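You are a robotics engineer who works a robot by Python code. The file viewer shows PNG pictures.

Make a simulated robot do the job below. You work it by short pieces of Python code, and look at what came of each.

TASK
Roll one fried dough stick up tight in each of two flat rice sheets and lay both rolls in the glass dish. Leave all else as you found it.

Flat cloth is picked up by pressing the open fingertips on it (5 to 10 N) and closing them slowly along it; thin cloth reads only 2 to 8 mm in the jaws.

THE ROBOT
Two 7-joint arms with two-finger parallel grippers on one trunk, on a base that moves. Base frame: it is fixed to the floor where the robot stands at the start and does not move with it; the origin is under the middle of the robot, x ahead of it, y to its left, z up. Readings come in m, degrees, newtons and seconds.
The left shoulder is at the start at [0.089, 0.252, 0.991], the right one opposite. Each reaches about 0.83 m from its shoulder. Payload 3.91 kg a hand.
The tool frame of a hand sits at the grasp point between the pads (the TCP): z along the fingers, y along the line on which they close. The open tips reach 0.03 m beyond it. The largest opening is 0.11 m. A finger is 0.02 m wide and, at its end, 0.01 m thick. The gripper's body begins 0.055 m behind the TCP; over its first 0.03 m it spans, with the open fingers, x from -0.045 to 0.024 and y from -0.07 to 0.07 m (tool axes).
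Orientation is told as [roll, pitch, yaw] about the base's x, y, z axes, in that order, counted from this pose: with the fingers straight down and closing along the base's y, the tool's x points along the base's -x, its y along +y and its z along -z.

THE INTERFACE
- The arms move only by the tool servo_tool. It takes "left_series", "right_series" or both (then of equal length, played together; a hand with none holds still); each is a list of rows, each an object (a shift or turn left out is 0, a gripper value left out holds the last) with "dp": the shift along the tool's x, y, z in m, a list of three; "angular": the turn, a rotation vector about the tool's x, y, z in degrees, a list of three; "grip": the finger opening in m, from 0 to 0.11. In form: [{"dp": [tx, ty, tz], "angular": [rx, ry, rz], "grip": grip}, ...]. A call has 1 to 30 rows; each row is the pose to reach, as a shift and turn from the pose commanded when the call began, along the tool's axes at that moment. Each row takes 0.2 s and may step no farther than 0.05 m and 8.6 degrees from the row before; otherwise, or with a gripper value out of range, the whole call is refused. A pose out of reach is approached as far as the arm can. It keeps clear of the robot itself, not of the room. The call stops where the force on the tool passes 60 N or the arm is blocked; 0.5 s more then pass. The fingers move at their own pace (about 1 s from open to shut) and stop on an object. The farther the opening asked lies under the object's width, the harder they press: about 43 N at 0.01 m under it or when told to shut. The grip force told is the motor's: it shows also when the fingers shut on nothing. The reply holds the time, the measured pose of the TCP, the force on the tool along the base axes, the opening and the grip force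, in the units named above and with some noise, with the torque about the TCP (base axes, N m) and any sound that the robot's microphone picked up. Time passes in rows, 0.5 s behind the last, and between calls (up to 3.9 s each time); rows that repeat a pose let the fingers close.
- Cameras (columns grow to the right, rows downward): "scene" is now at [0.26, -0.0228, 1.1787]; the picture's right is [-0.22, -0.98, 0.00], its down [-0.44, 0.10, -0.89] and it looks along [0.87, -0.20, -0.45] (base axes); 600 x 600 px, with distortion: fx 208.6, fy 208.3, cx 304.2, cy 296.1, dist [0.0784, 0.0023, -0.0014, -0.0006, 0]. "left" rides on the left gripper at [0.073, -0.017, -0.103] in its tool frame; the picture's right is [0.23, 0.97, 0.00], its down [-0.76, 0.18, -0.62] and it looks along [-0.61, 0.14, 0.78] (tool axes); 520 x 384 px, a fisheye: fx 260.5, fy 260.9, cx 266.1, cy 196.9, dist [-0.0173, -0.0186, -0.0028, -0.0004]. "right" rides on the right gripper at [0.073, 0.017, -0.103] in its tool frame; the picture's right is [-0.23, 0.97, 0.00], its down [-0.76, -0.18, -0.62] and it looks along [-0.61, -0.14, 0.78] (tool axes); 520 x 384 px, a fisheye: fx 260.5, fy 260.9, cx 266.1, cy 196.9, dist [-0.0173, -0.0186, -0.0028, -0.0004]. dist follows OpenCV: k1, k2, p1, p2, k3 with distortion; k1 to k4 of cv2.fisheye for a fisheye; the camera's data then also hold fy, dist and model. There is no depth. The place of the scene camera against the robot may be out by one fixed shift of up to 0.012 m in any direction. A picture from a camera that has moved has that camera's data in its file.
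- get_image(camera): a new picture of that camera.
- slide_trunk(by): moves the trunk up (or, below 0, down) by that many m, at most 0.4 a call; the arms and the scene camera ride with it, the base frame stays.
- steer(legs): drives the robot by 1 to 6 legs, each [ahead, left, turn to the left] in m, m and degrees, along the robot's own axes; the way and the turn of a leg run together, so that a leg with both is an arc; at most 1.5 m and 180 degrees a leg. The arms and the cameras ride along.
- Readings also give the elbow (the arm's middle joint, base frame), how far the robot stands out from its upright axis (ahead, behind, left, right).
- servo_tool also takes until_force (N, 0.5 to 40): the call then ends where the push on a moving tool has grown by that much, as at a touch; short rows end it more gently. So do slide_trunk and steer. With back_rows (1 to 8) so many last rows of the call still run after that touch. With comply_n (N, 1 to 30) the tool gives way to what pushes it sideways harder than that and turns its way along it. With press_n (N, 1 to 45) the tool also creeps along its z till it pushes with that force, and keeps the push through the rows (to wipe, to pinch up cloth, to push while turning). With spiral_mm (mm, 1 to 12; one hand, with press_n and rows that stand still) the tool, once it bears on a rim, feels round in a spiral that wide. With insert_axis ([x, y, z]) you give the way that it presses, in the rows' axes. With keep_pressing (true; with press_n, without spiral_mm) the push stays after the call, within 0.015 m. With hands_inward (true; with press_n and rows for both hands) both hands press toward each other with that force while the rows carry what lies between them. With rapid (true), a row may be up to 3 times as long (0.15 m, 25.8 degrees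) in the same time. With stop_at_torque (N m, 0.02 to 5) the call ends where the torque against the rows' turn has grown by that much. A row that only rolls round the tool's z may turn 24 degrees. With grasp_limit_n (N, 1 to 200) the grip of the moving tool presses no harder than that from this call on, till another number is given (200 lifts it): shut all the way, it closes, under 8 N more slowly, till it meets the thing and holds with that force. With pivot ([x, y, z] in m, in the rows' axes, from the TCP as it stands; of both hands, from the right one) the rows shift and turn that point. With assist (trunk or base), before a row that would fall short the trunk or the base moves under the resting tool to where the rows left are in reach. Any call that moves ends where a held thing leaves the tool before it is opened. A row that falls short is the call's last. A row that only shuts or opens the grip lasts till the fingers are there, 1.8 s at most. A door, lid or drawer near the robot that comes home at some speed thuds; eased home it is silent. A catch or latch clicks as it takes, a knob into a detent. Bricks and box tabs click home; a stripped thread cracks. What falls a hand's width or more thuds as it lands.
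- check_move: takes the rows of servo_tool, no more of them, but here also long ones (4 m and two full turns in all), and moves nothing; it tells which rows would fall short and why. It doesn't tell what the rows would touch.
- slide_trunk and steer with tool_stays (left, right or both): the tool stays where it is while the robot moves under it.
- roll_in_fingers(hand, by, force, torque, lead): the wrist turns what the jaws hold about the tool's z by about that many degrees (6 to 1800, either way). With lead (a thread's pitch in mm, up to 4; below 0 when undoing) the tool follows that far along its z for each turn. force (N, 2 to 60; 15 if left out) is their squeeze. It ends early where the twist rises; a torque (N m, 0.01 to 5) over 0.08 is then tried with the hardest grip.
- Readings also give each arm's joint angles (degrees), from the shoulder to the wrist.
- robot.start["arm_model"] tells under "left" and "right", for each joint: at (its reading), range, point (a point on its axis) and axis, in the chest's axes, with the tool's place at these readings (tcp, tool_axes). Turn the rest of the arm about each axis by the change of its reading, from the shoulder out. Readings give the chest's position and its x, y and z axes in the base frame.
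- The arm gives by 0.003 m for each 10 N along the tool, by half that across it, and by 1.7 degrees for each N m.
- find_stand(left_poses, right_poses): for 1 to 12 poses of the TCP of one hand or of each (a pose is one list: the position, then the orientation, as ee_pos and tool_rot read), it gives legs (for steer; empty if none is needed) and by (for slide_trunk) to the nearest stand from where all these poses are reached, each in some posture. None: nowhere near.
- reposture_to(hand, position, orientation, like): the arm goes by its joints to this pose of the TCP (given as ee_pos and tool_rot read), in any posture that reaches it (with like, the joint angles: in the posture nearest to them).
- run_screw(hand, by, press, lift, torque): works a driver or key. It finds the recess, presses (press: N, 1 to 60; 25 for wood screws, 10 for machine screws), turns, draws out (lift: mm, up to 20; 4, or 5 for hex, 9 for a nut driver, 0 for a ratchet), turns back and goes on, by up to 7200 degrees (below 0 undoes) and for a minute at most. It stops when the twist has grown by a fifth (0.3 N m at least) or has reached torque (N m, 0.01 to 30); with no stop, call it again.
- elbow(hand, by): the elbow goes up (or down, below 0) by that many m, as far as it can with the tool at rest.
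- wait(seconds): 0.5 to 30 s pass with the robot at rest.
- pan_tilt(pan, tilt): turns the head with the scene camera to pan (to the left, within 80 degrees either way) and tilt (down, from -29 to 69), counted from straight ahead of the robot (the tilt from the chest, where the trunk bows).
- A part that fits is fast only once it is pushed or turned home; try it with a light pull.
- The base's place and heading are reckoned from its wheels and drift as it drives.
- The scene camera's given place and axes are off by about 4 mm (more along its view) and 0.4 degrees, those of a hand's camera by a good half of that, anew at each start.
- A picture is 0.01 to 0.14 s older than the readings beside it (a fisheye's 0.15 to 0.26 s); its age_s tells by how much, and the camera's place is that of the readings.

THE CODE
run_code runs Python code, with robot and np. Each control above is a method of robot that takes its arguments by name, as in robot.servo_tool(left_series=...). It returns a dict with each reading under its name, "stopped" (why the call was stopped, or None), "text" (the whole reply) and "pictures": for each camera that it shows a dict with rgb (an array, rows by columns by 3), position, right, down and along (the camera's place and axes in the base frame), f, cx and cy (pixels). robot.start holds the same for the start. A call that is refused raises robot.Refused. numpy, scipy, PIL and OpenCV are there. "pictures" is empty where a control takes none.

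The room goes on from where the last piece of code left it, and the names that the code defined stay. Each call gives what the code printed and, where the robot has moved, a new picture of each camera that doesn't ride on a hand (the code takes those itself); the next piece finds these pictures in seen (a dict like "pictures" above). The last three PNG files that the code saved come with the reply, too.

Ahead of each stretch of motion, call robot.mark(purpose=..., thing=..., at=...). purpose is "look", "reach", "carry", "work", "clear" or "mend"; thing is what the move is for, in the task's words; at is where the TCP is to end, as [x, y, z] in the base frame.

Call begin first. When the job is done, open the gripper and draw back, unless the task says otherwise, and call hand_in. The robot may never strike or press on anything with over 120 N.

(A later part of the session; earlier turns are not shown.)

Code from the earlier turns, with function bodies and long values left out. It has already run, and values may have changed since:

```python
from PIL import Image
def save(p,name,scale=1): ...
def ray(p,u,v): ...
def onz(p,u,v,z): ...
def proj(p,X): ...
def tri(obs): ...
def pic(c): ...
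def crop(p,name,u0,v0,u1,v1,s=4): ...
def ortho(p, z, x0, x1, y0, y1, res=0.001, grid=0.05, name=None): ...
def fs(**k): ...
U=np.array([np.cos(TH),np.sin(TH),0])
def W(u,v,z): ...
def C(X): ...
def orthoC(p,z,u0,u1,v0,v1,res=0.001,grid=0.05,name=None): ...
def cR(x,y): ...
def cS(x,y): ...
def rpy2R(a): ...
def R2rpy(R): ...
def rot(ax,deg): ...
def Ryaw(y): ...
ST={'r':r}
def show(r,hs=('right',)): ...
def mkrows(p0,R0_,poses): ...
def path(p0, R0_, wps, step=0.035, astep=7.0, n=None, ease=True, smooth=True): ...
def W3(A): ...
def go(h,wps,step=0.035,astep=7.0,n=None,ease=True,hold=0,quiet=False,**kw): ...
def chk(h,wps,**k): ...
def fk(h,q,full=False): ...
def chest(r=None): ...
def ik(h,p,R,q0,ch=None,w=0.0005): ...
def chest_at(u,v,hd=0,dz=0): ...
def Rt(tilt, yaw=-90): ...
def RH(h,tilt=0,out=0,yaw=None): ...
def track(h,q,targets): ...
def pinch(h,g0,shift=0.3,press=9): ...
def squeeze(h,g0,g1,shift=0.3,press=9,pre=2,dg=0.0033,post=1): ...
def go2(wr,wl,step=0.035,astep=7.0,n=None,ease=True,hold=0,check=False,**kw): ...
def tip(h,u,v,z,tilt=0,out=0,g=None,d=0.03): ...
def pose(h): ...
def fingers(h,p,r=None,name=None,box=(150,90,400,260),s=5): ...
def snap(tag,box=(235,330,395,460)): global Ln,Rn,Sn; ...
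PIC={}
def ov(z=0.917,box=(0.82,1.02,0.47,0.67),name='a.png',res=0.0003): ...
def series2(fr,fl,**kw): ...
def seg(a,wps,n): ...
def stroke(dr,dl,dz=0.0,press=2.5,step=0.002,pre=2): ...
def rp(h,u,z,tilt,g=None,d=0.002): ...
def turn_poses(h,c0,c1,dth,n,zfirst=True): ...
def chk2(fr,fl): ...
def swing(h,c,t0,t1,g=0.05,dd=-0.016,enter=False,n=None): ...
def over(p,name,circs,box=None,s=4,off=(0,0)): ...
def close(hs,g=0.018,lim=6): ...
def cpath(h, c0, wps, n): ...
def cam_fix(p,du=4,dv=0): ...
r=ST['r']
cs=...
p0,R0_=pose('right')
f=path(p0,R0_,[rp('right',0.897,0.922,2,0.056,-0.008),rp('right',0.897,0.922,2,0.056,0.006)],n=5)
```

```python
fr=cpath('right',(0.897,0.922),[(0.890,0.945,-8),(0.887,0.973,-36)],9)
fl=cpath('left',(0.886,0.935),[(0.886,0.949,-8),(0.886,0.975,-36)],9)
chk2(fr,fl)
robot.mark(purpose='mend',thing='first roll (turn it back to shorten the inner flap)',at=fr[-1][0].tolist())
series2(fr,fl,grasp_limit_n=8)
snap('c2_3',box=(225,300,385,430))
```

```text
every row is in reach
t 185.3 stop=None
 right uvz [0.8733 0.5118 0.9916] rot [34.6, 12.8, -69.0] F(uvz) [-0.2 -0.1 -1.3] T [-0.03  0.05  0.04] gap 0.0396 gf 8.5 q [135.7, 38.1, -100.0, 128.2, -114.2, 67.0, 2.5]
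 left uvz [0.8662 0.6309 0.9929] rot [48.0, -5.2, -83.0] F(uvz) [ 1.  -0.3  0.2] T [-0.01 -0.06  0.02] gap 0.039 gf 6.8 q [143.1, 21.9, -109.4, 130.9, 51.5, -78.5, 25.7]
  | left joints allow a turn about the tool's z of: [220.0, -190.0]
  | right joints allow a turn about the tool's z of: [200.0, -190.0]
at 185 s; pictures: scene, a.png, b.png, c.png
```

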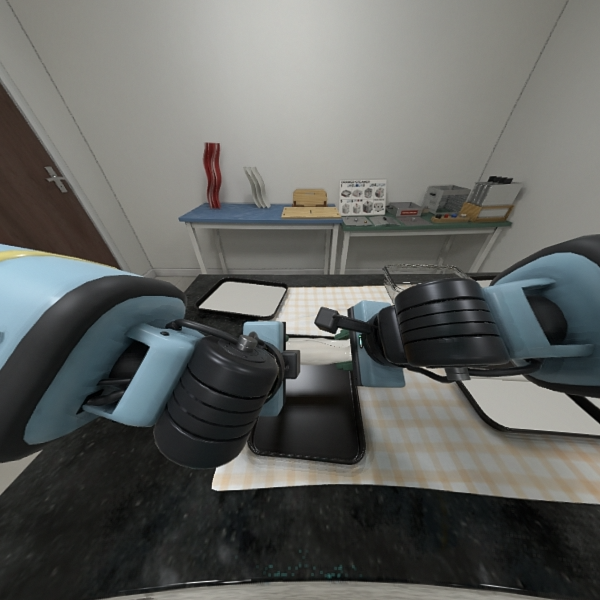

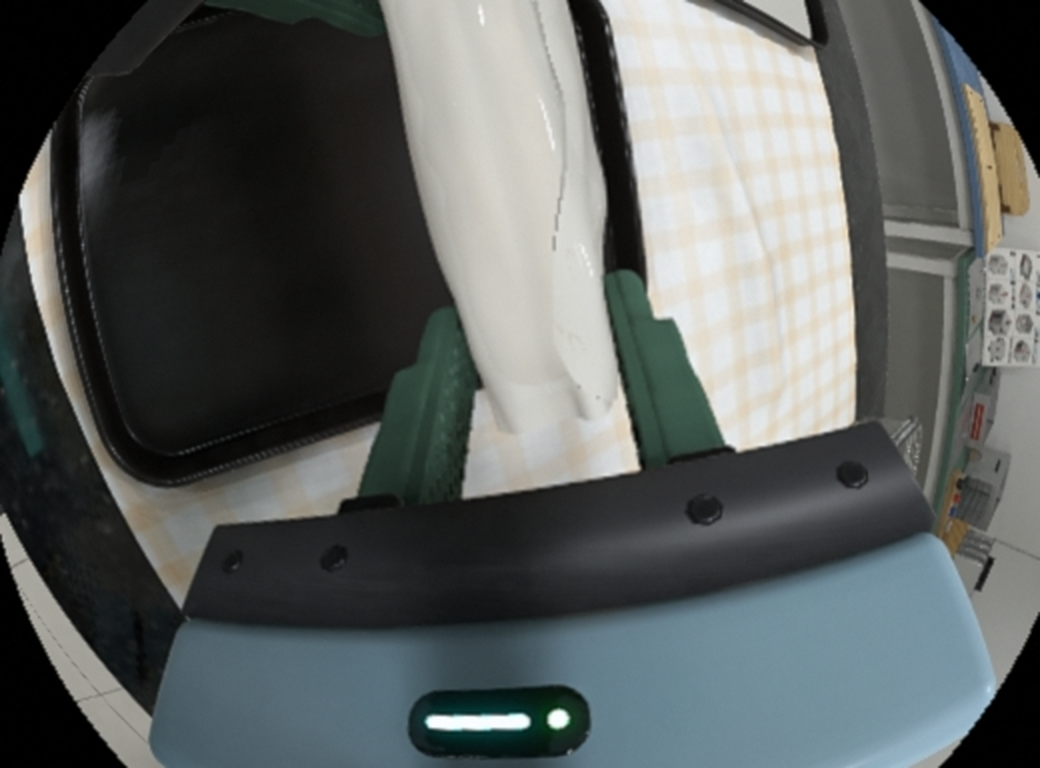

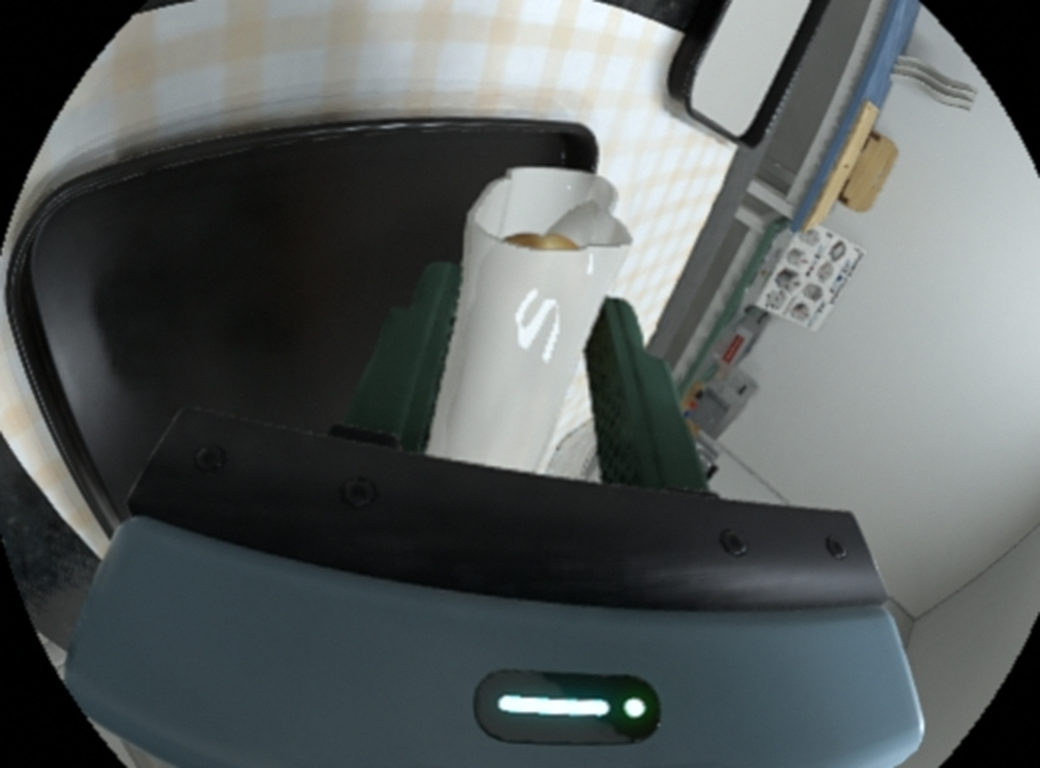

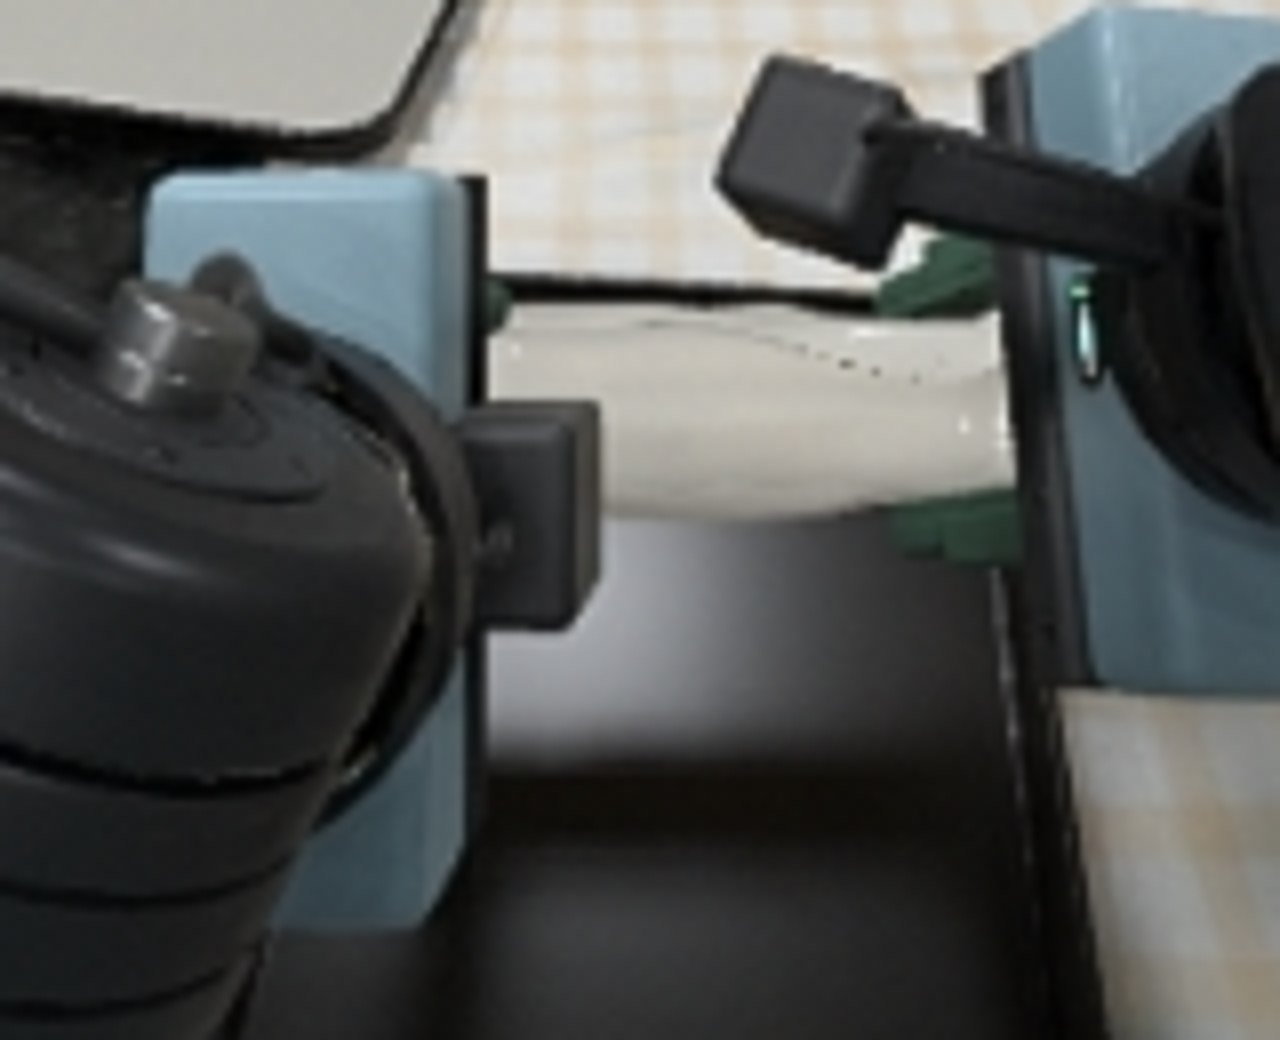

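```python
p0,R0_=pose('right');g0=ST['r']['right_finger_gap']
y=R0_[:,1]*np.sign(R0_[:,1]@U)   # toward the front (upper) finger
print(C(y))
f=[]
for k,g in enumerate([0.045,0.051,0.057,0.062,0.062]):
    f.append((p0+y*(g-g0-0.002)/2,R0_,g))
robot.mark(purpose='mend',thing='first rice sheet (let its outer edge fall)',at=f[-1][0].tolist())
series2(f,None)
snap('c2_4',box=(225,300,385,430))
```

```text
[0.8327 0.0016 0.5537]
t 186.7 stop=None
 right uvz [0.8828 0.5145 0.9963] rot [34.9, 12.8, -68.8] F(uvz) [ 0.2 -0.4 -0.5] T [ 0.01 -0.01 -0.02] gap 0.0618 gf 0.1 q [137.1, 37.7, -100.5, 126.5, -113.1, 65.9, 1.3]
 left uvz [0.8664 0.631  0.9931] rot [47.7, -5.1, -83.1] F(uvz) [-0.7  0.1 -0.8] T [0.05 0.02 0.01] gap 0.039 gf 6.2 q [143.5, 22.0, -109.1, 130.8, 52.3, -78.4, 25.2]
  | right joints allow a turn about the tool's z of: [200.0, -190.0]
at 187 s; pictures: scene, a.png, b.png, c.png
```

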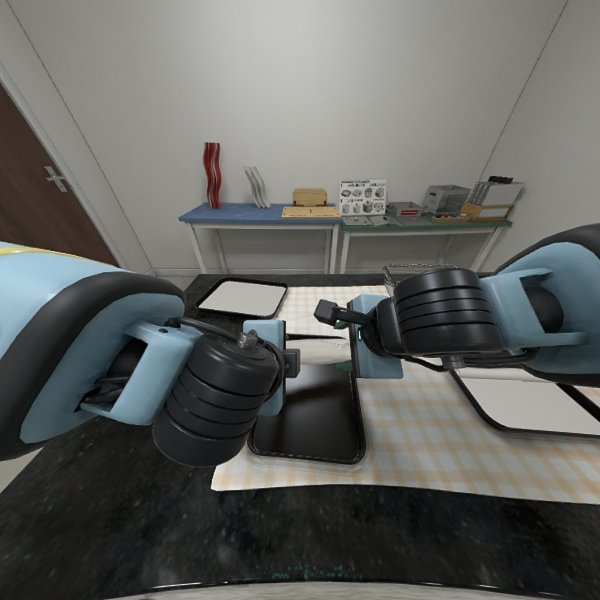

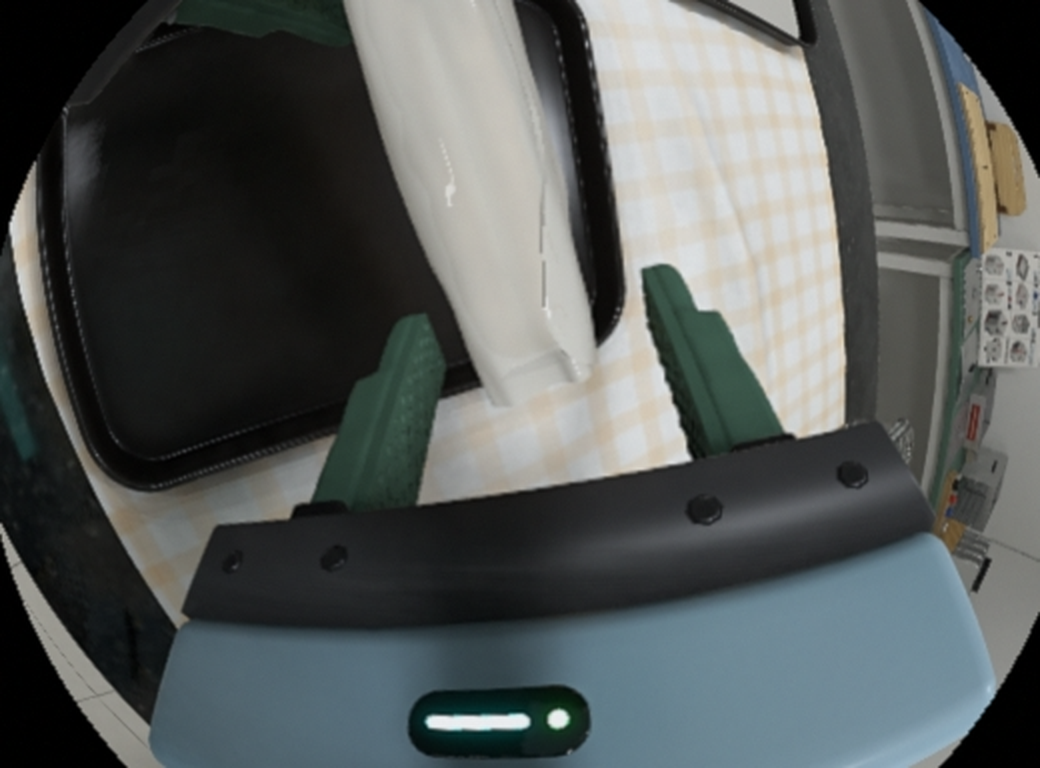

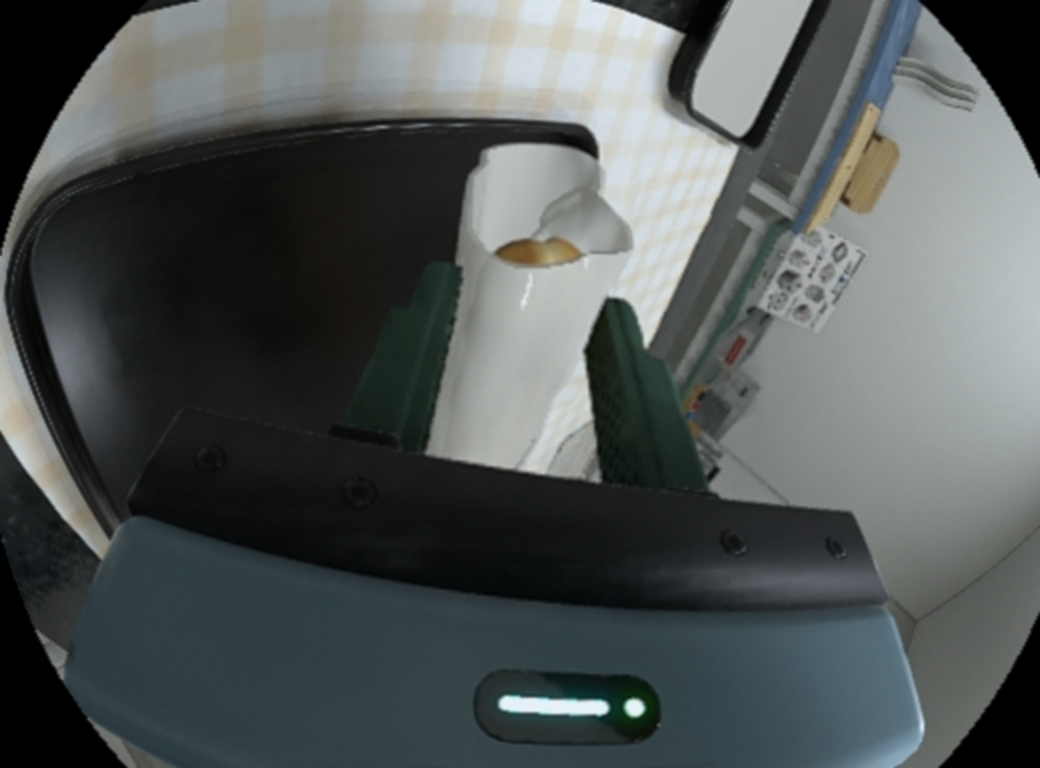

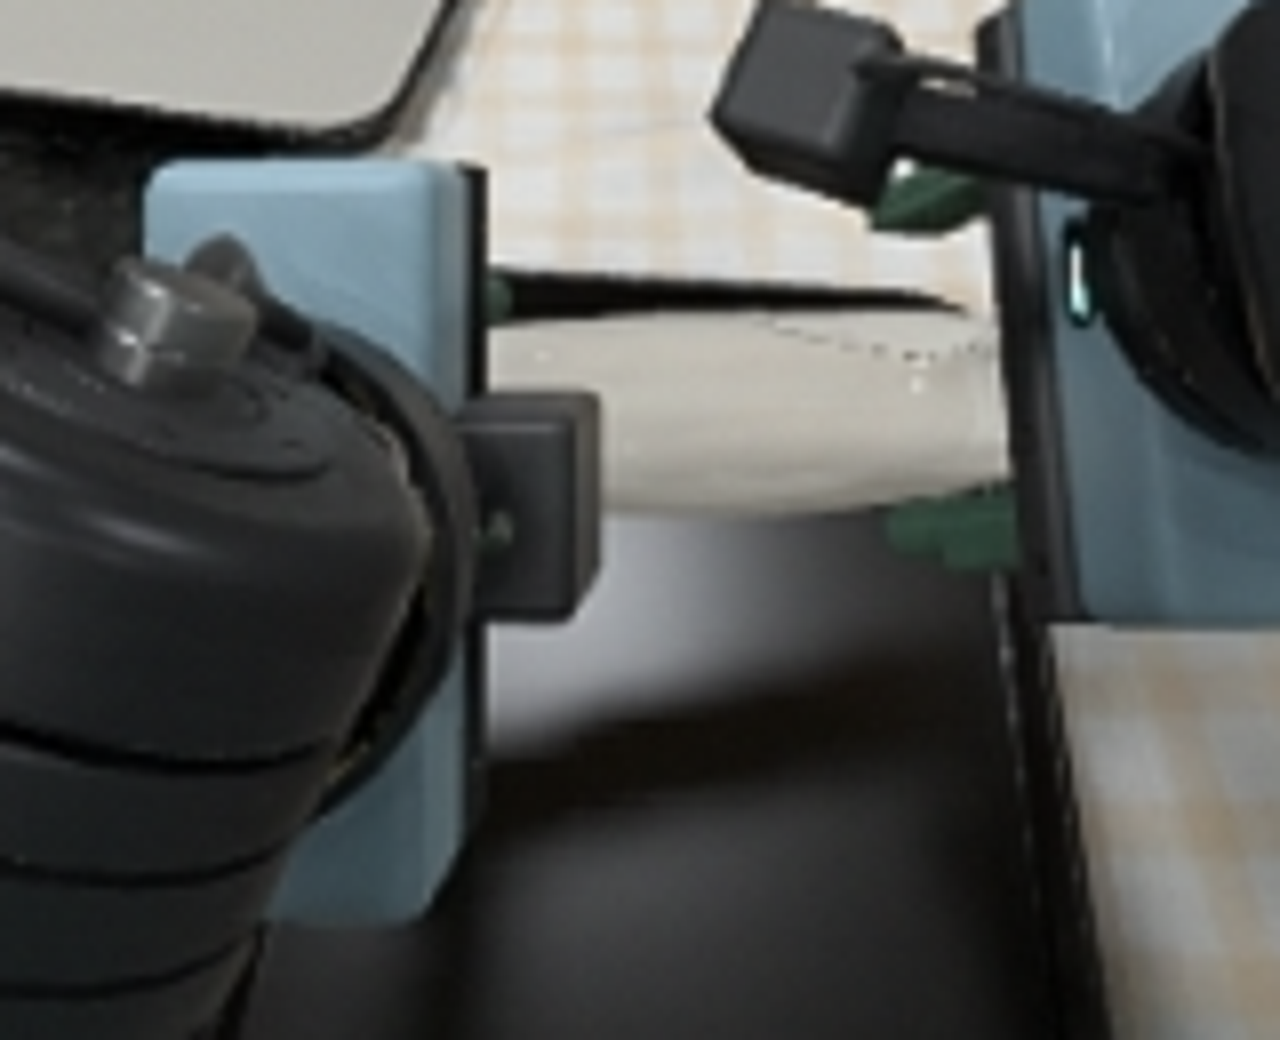

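```python
def enh(p,name,box,s=5,lo=130,hi=235,n=4,cam=None):
    im=p['rgb'].astype(float)
    if cam:
        im=np.mean([pic(cam)['rgb'].astype(float) for _ in range(n)],0)
    im=np.clip((im-lo)/(hi-lo),0,1)*255
    Image.fromarray(im.astype(np.uint8)).crop(box).resize(((box[2]-box[0])*s,(box[3]-box[1])*s),Image.BICUBIC).save(name)
enh(Rn,'a.png',(160,0,340,215),5,160,225,cam='right')
enh(Ln,'b.png',(200,60,340,245),6,130,225,cam='left')
enh(Sn,'c.png',(275,325,365,380),13,140,225,cam='scene')
```

```text
at 187 s; pictures: a.png, b.png, c.png
```

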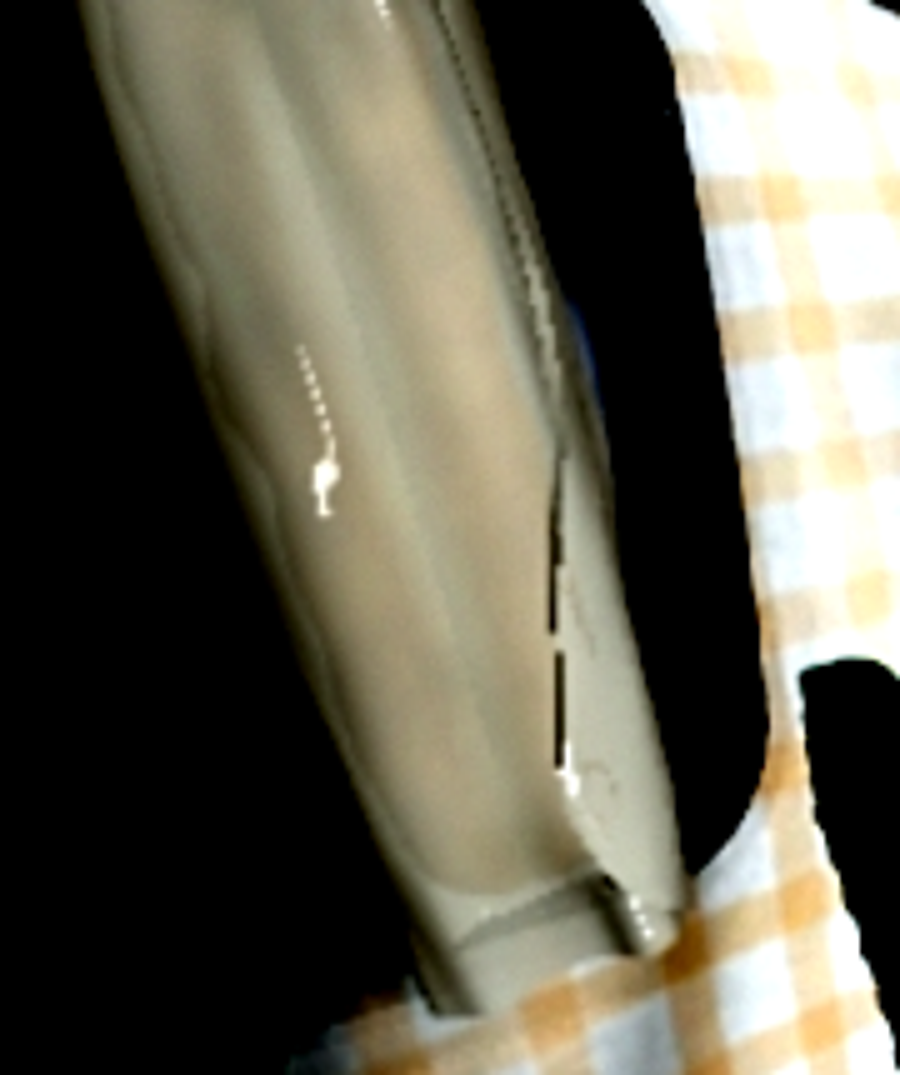

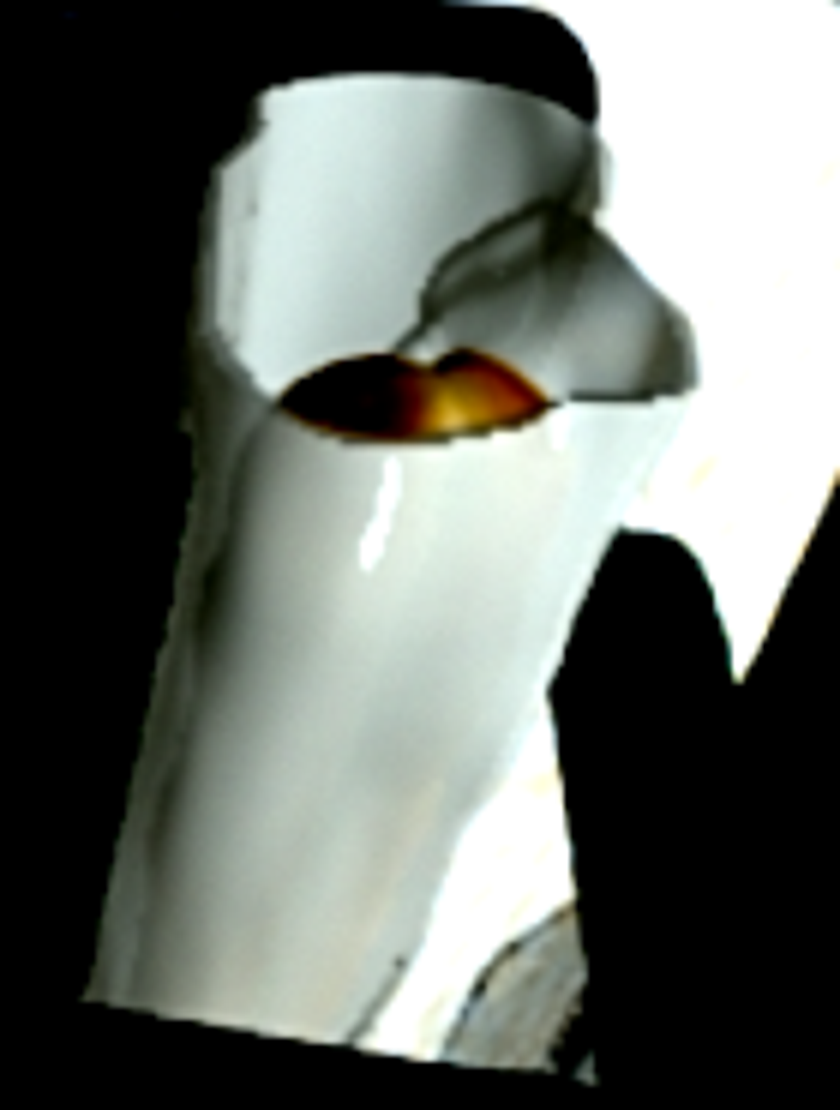

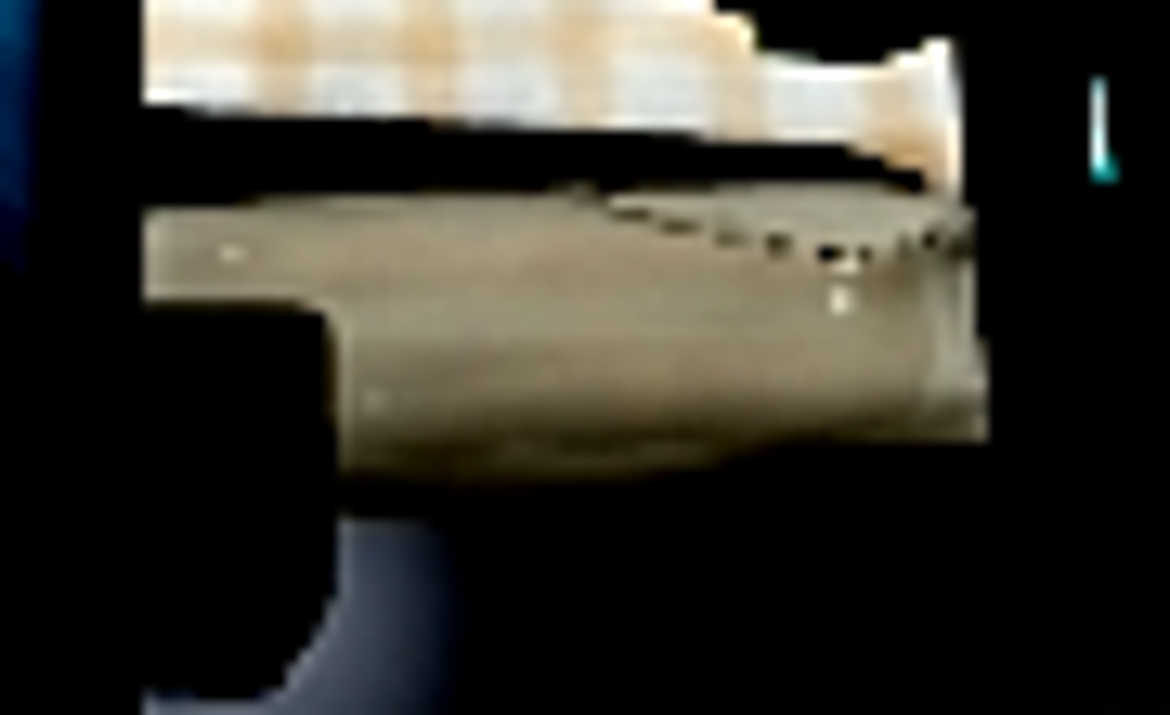

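```python
p0,R0_=pose('right')
c=(0.897,0.960)
f=path(p0,R0_,[rp('right',c[0],c[1],-15,0.066,-0.020),rp('right',c[0],c[1],15,0.066,-0.022),rp('right',c[0],c[1],45,0.066,-0.022)],n=13)
chk2(f,None)
robot.mark(purpose='mend',thing='first roll (grip from the front to unwind it)',at=f[-1][0].tolist())
series2(f,None)
snap('c2_5',box=(225,300,385,430))
enh(Rn,'c.png',(160,0,360,235),5,140,235,cam='right')
```

```text
every row is in reach
t 189.8 stop=None
 right uvz [0.9332 0.511  0.997 ] rot [-46.3, 11.1, -89.8] F(uvz) [-0.3  0.5  0.4] T [-0.01  0.01  0.  ] gap 0.0661 gf 0.0 q [121.9, 11.2, -92.9, 47.2, -43.9, 113.2, -38.4]
 left uvz [0.8663 0.6309 0.993 ] rot [47.7, -5.1, -83.1] F(uvz) [-0.9 -0.1 -1. ] T [ 0.04 -0.02  0.01] gap 0.039 gf 6.7 q [142.9, 21.9, -109.5, 130.7, 51.7, -78.3, 25.5]
  | right joints allow a turn about the tool's z of: [230.0, -130.0]
at 191 s; pictures: scene, a.png, b.png, c.png
```

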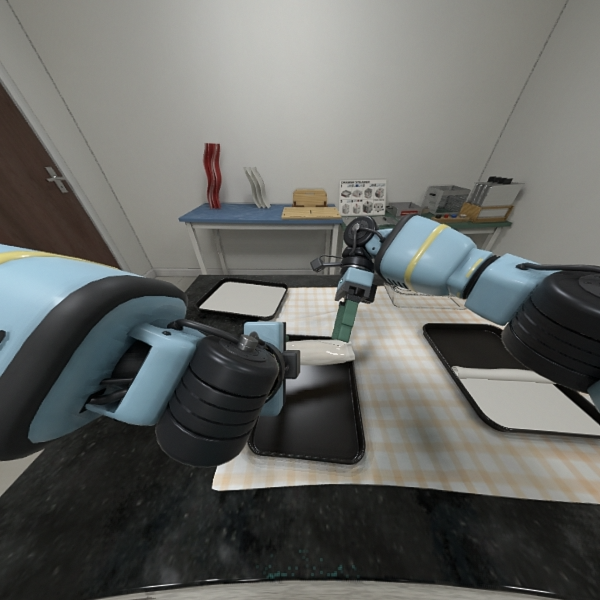

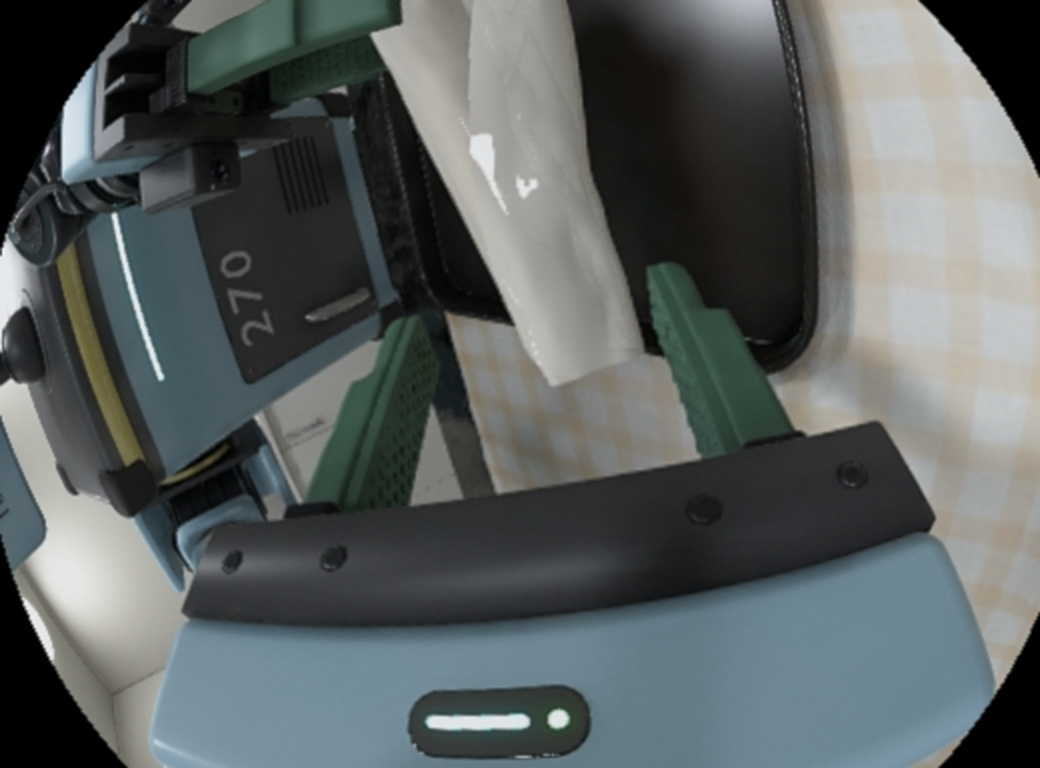

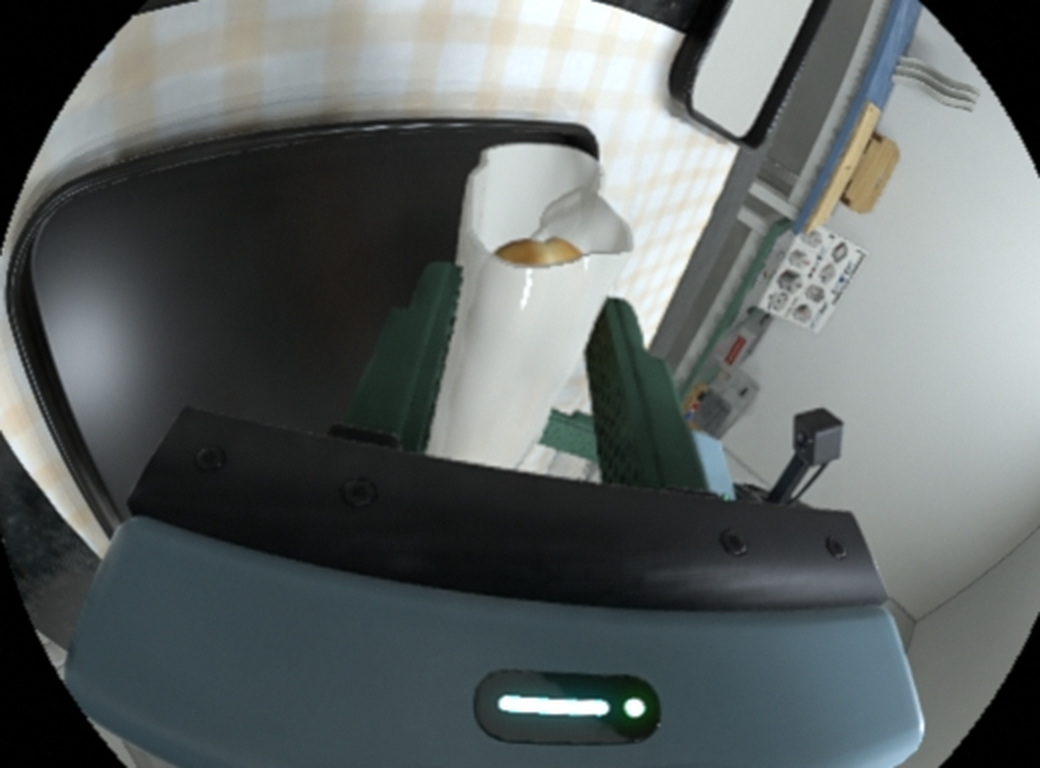

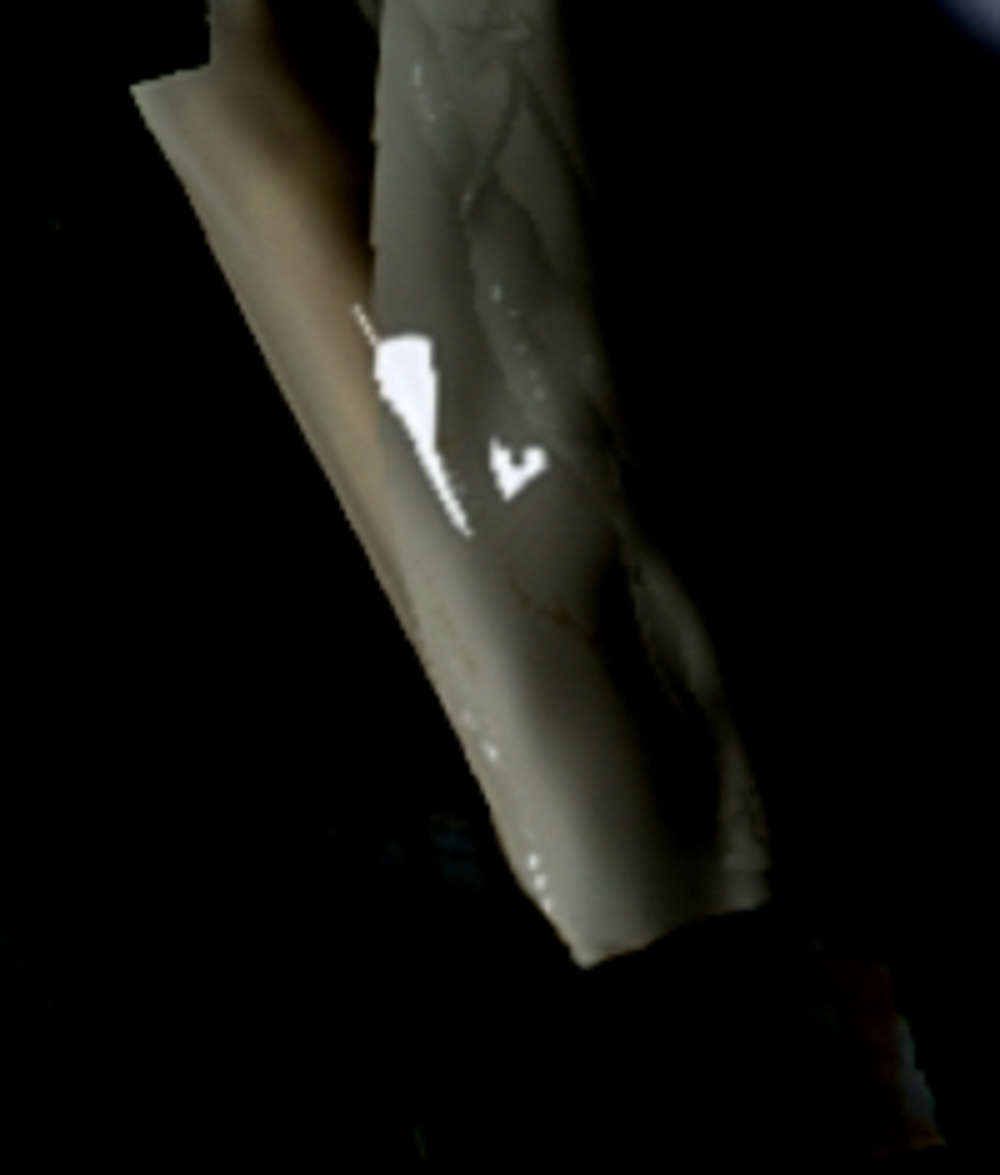

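```python
R4,L4,S4,_=PIC['c2_4'];R5,L5,S5,_=PIC['c2_5']
def axis_cs(uR,zR,uL=0.886,zL=0.975,rad=0.017):
    out=[]
    for v,col in [(0.505,(255,0,0)),(0.54,(0,200,0)),(0.58,(0,0,255)),(0.61,(255,200,0))]:
        t=(0.627-v)/(0.627-0.505);out.append((uL+(uR-uL)*t,v,zL+(zR-zL)*t,rad,col))
    return out
cs=axis_cs(0.902,0.950)
over(R4,'a.png',cs,box=(140,0,400,230));over(R5,'b.png',cs,box=(140,0,400,230));over(S5,'c.png',cs,box=(270,320,370,390),s=11)
# right-end top corner of the outer layer
print(C(R4['position']),C(R5['position']))
```

```text
[0.8308 0.5559 1.105 ] [1.0293 0.5515 1.0676]
at 191 s; pictures: a.png, b.png, c.png
```

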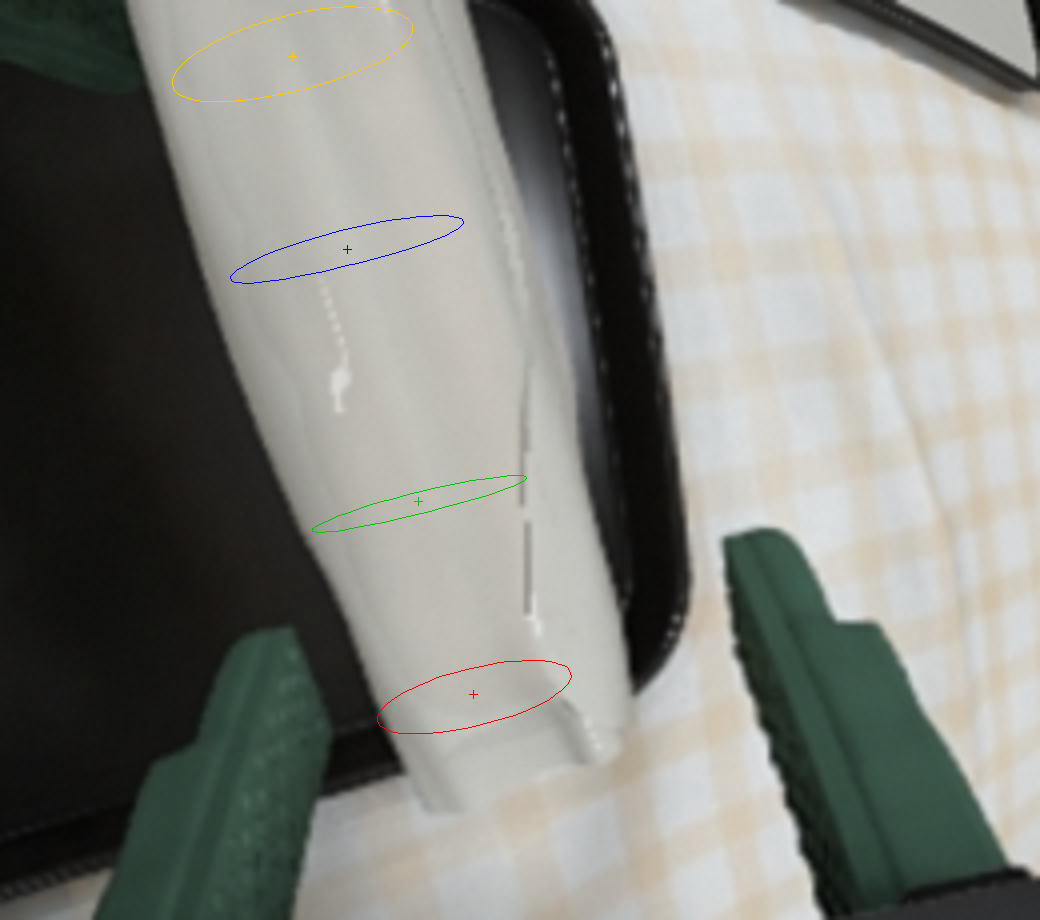

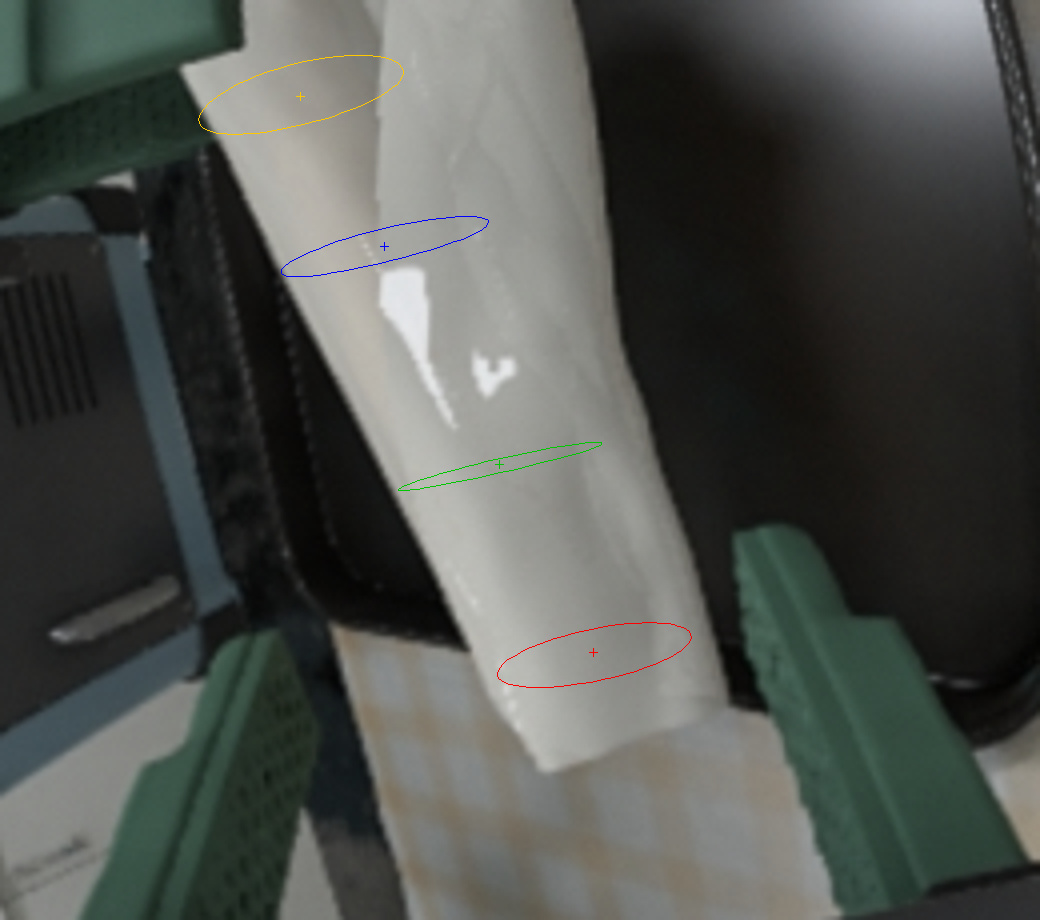

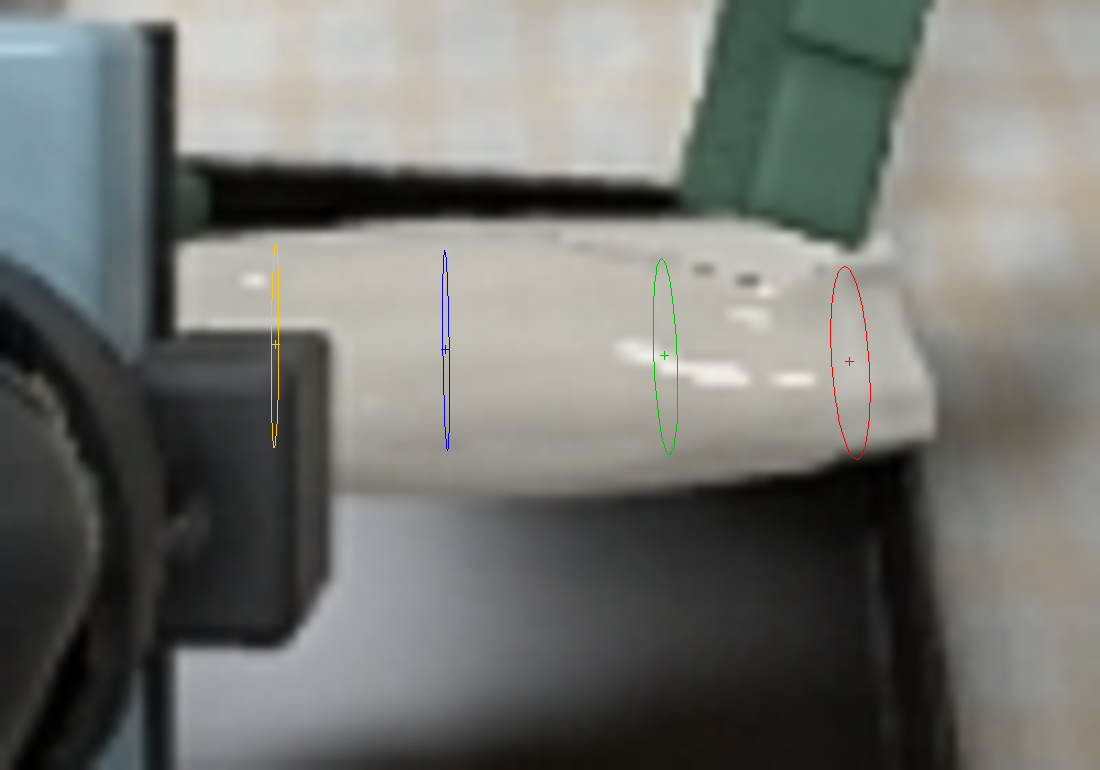

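```python
def px(p,box=(140,0),s=4): return (p[0]/s+box[0]-0.5,p[1]/s+box[1]-0.5)
def curve_tri(PA,ptsA,PB,ptsB):
    B=np.array(ptsB,float);t=np.linspace(0,len(B)-1,200);Bi=np.stack([np.interp(t,np.arange(len(B)),B[:,k]) for k in (0,1)],1)
    oa=np.array(PA['position']);ob=np.array(PB['position']);res=[]
    for a in ptsA:
        da=np.array(ray(PA,*a)).reshape(-1)[-3:];best=None
        for b in Bi:
            db=np.array(ray(PB,*b)).reshape(-1)[-3:]
            M=np.stack([da,-db],1);s_=np.linalg.lstsq(M,ob-oa,rcond=None)[0];x=oa+s_[0]*da;y=ob+s_[1]*db;e=np.linalg.norm(x-y)
            if best is None or e<best[0]: best=(e,(x+y)/2)
        res.append(best[1]);print(C(best[1]),round(best[0],4))
    return res
try:
    E=curve_tri(R5,[px(p) for p in [(385,20),(380,100),(378,200),(380,280),(390,350),(400,420)]],R4,[px(p) for p in [(425,0),(440,30),(480,140),(505,220),(525,310),(525,400),(522,500),(527,600)]])
except Exception as e: print(e)
for v in (0.62,0.60,0.58,0.56,0.54):
    t=(0.627-v)/0.122;print(v,round(0.886+0.016*t,4),round(0.975-0.025*t,4))
```

```text
[0.9127 0.6131 0.9708] 0.0002
[0.9116 0.5993 0.9745] 0.0003
[0.9105 0.5835 0.9783] 0.0002
[0.9094 0.5716 0.9804] 0.0001
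[0.9082 0.5615 0.9808] 0.0001
[0.9058 0.5513 0.9803] 0.0002
0.62 0.8869 0.9736
0.6 0.8895 0.9695
0.58 0.8922 0.9654
0.56 0.8948 0.9613
0.54 0.8974 0.9572
at 191 s; pictures: none, as the robot has not moved
```

```python
fl=cpath('left',(0.886,0.975),[(0.890,0.982,25),(0.895,0.986,58)],11)
chk2(None,fl)
robot.mark(purpose='mend',thing='first rice sheet (let its outer edge fall)',at=fl[-1][0].tolist())
series2(None,fl)
snap('c2_6',box=(235,305,395,435))
```

```text
every row is in reach
t 193.0 stop=None
 right uvz [0.9331 0.5113 0.997 ] rot [-46.2, 11.0, -89.7] F(uvz) [-0.4 -0.8  0.8] T [-0.04 -0.01 -0.03] gap 0.0661 gf 0.1 q [122.2, 11.3, -92.8, 47.5, -43.9, 113.1, -38.2]
 left uvz [0.8989 0.6325 1.0134] rot [-10.3, -7.2, -76.1] F(uvz) [ 0.1 -0.1 -0.7] T [ 0.02 -0.    0.06] gap 0.0387 gf 5.4 q [134.8, 19.2, -96.4, 85.7, 117.0, -87.4, -23.2]
  | left joints allow a turn about the tool's z of: [150.0, -220.0]
at 193 s; pictures: scene, a.png, b.png, c.png
```

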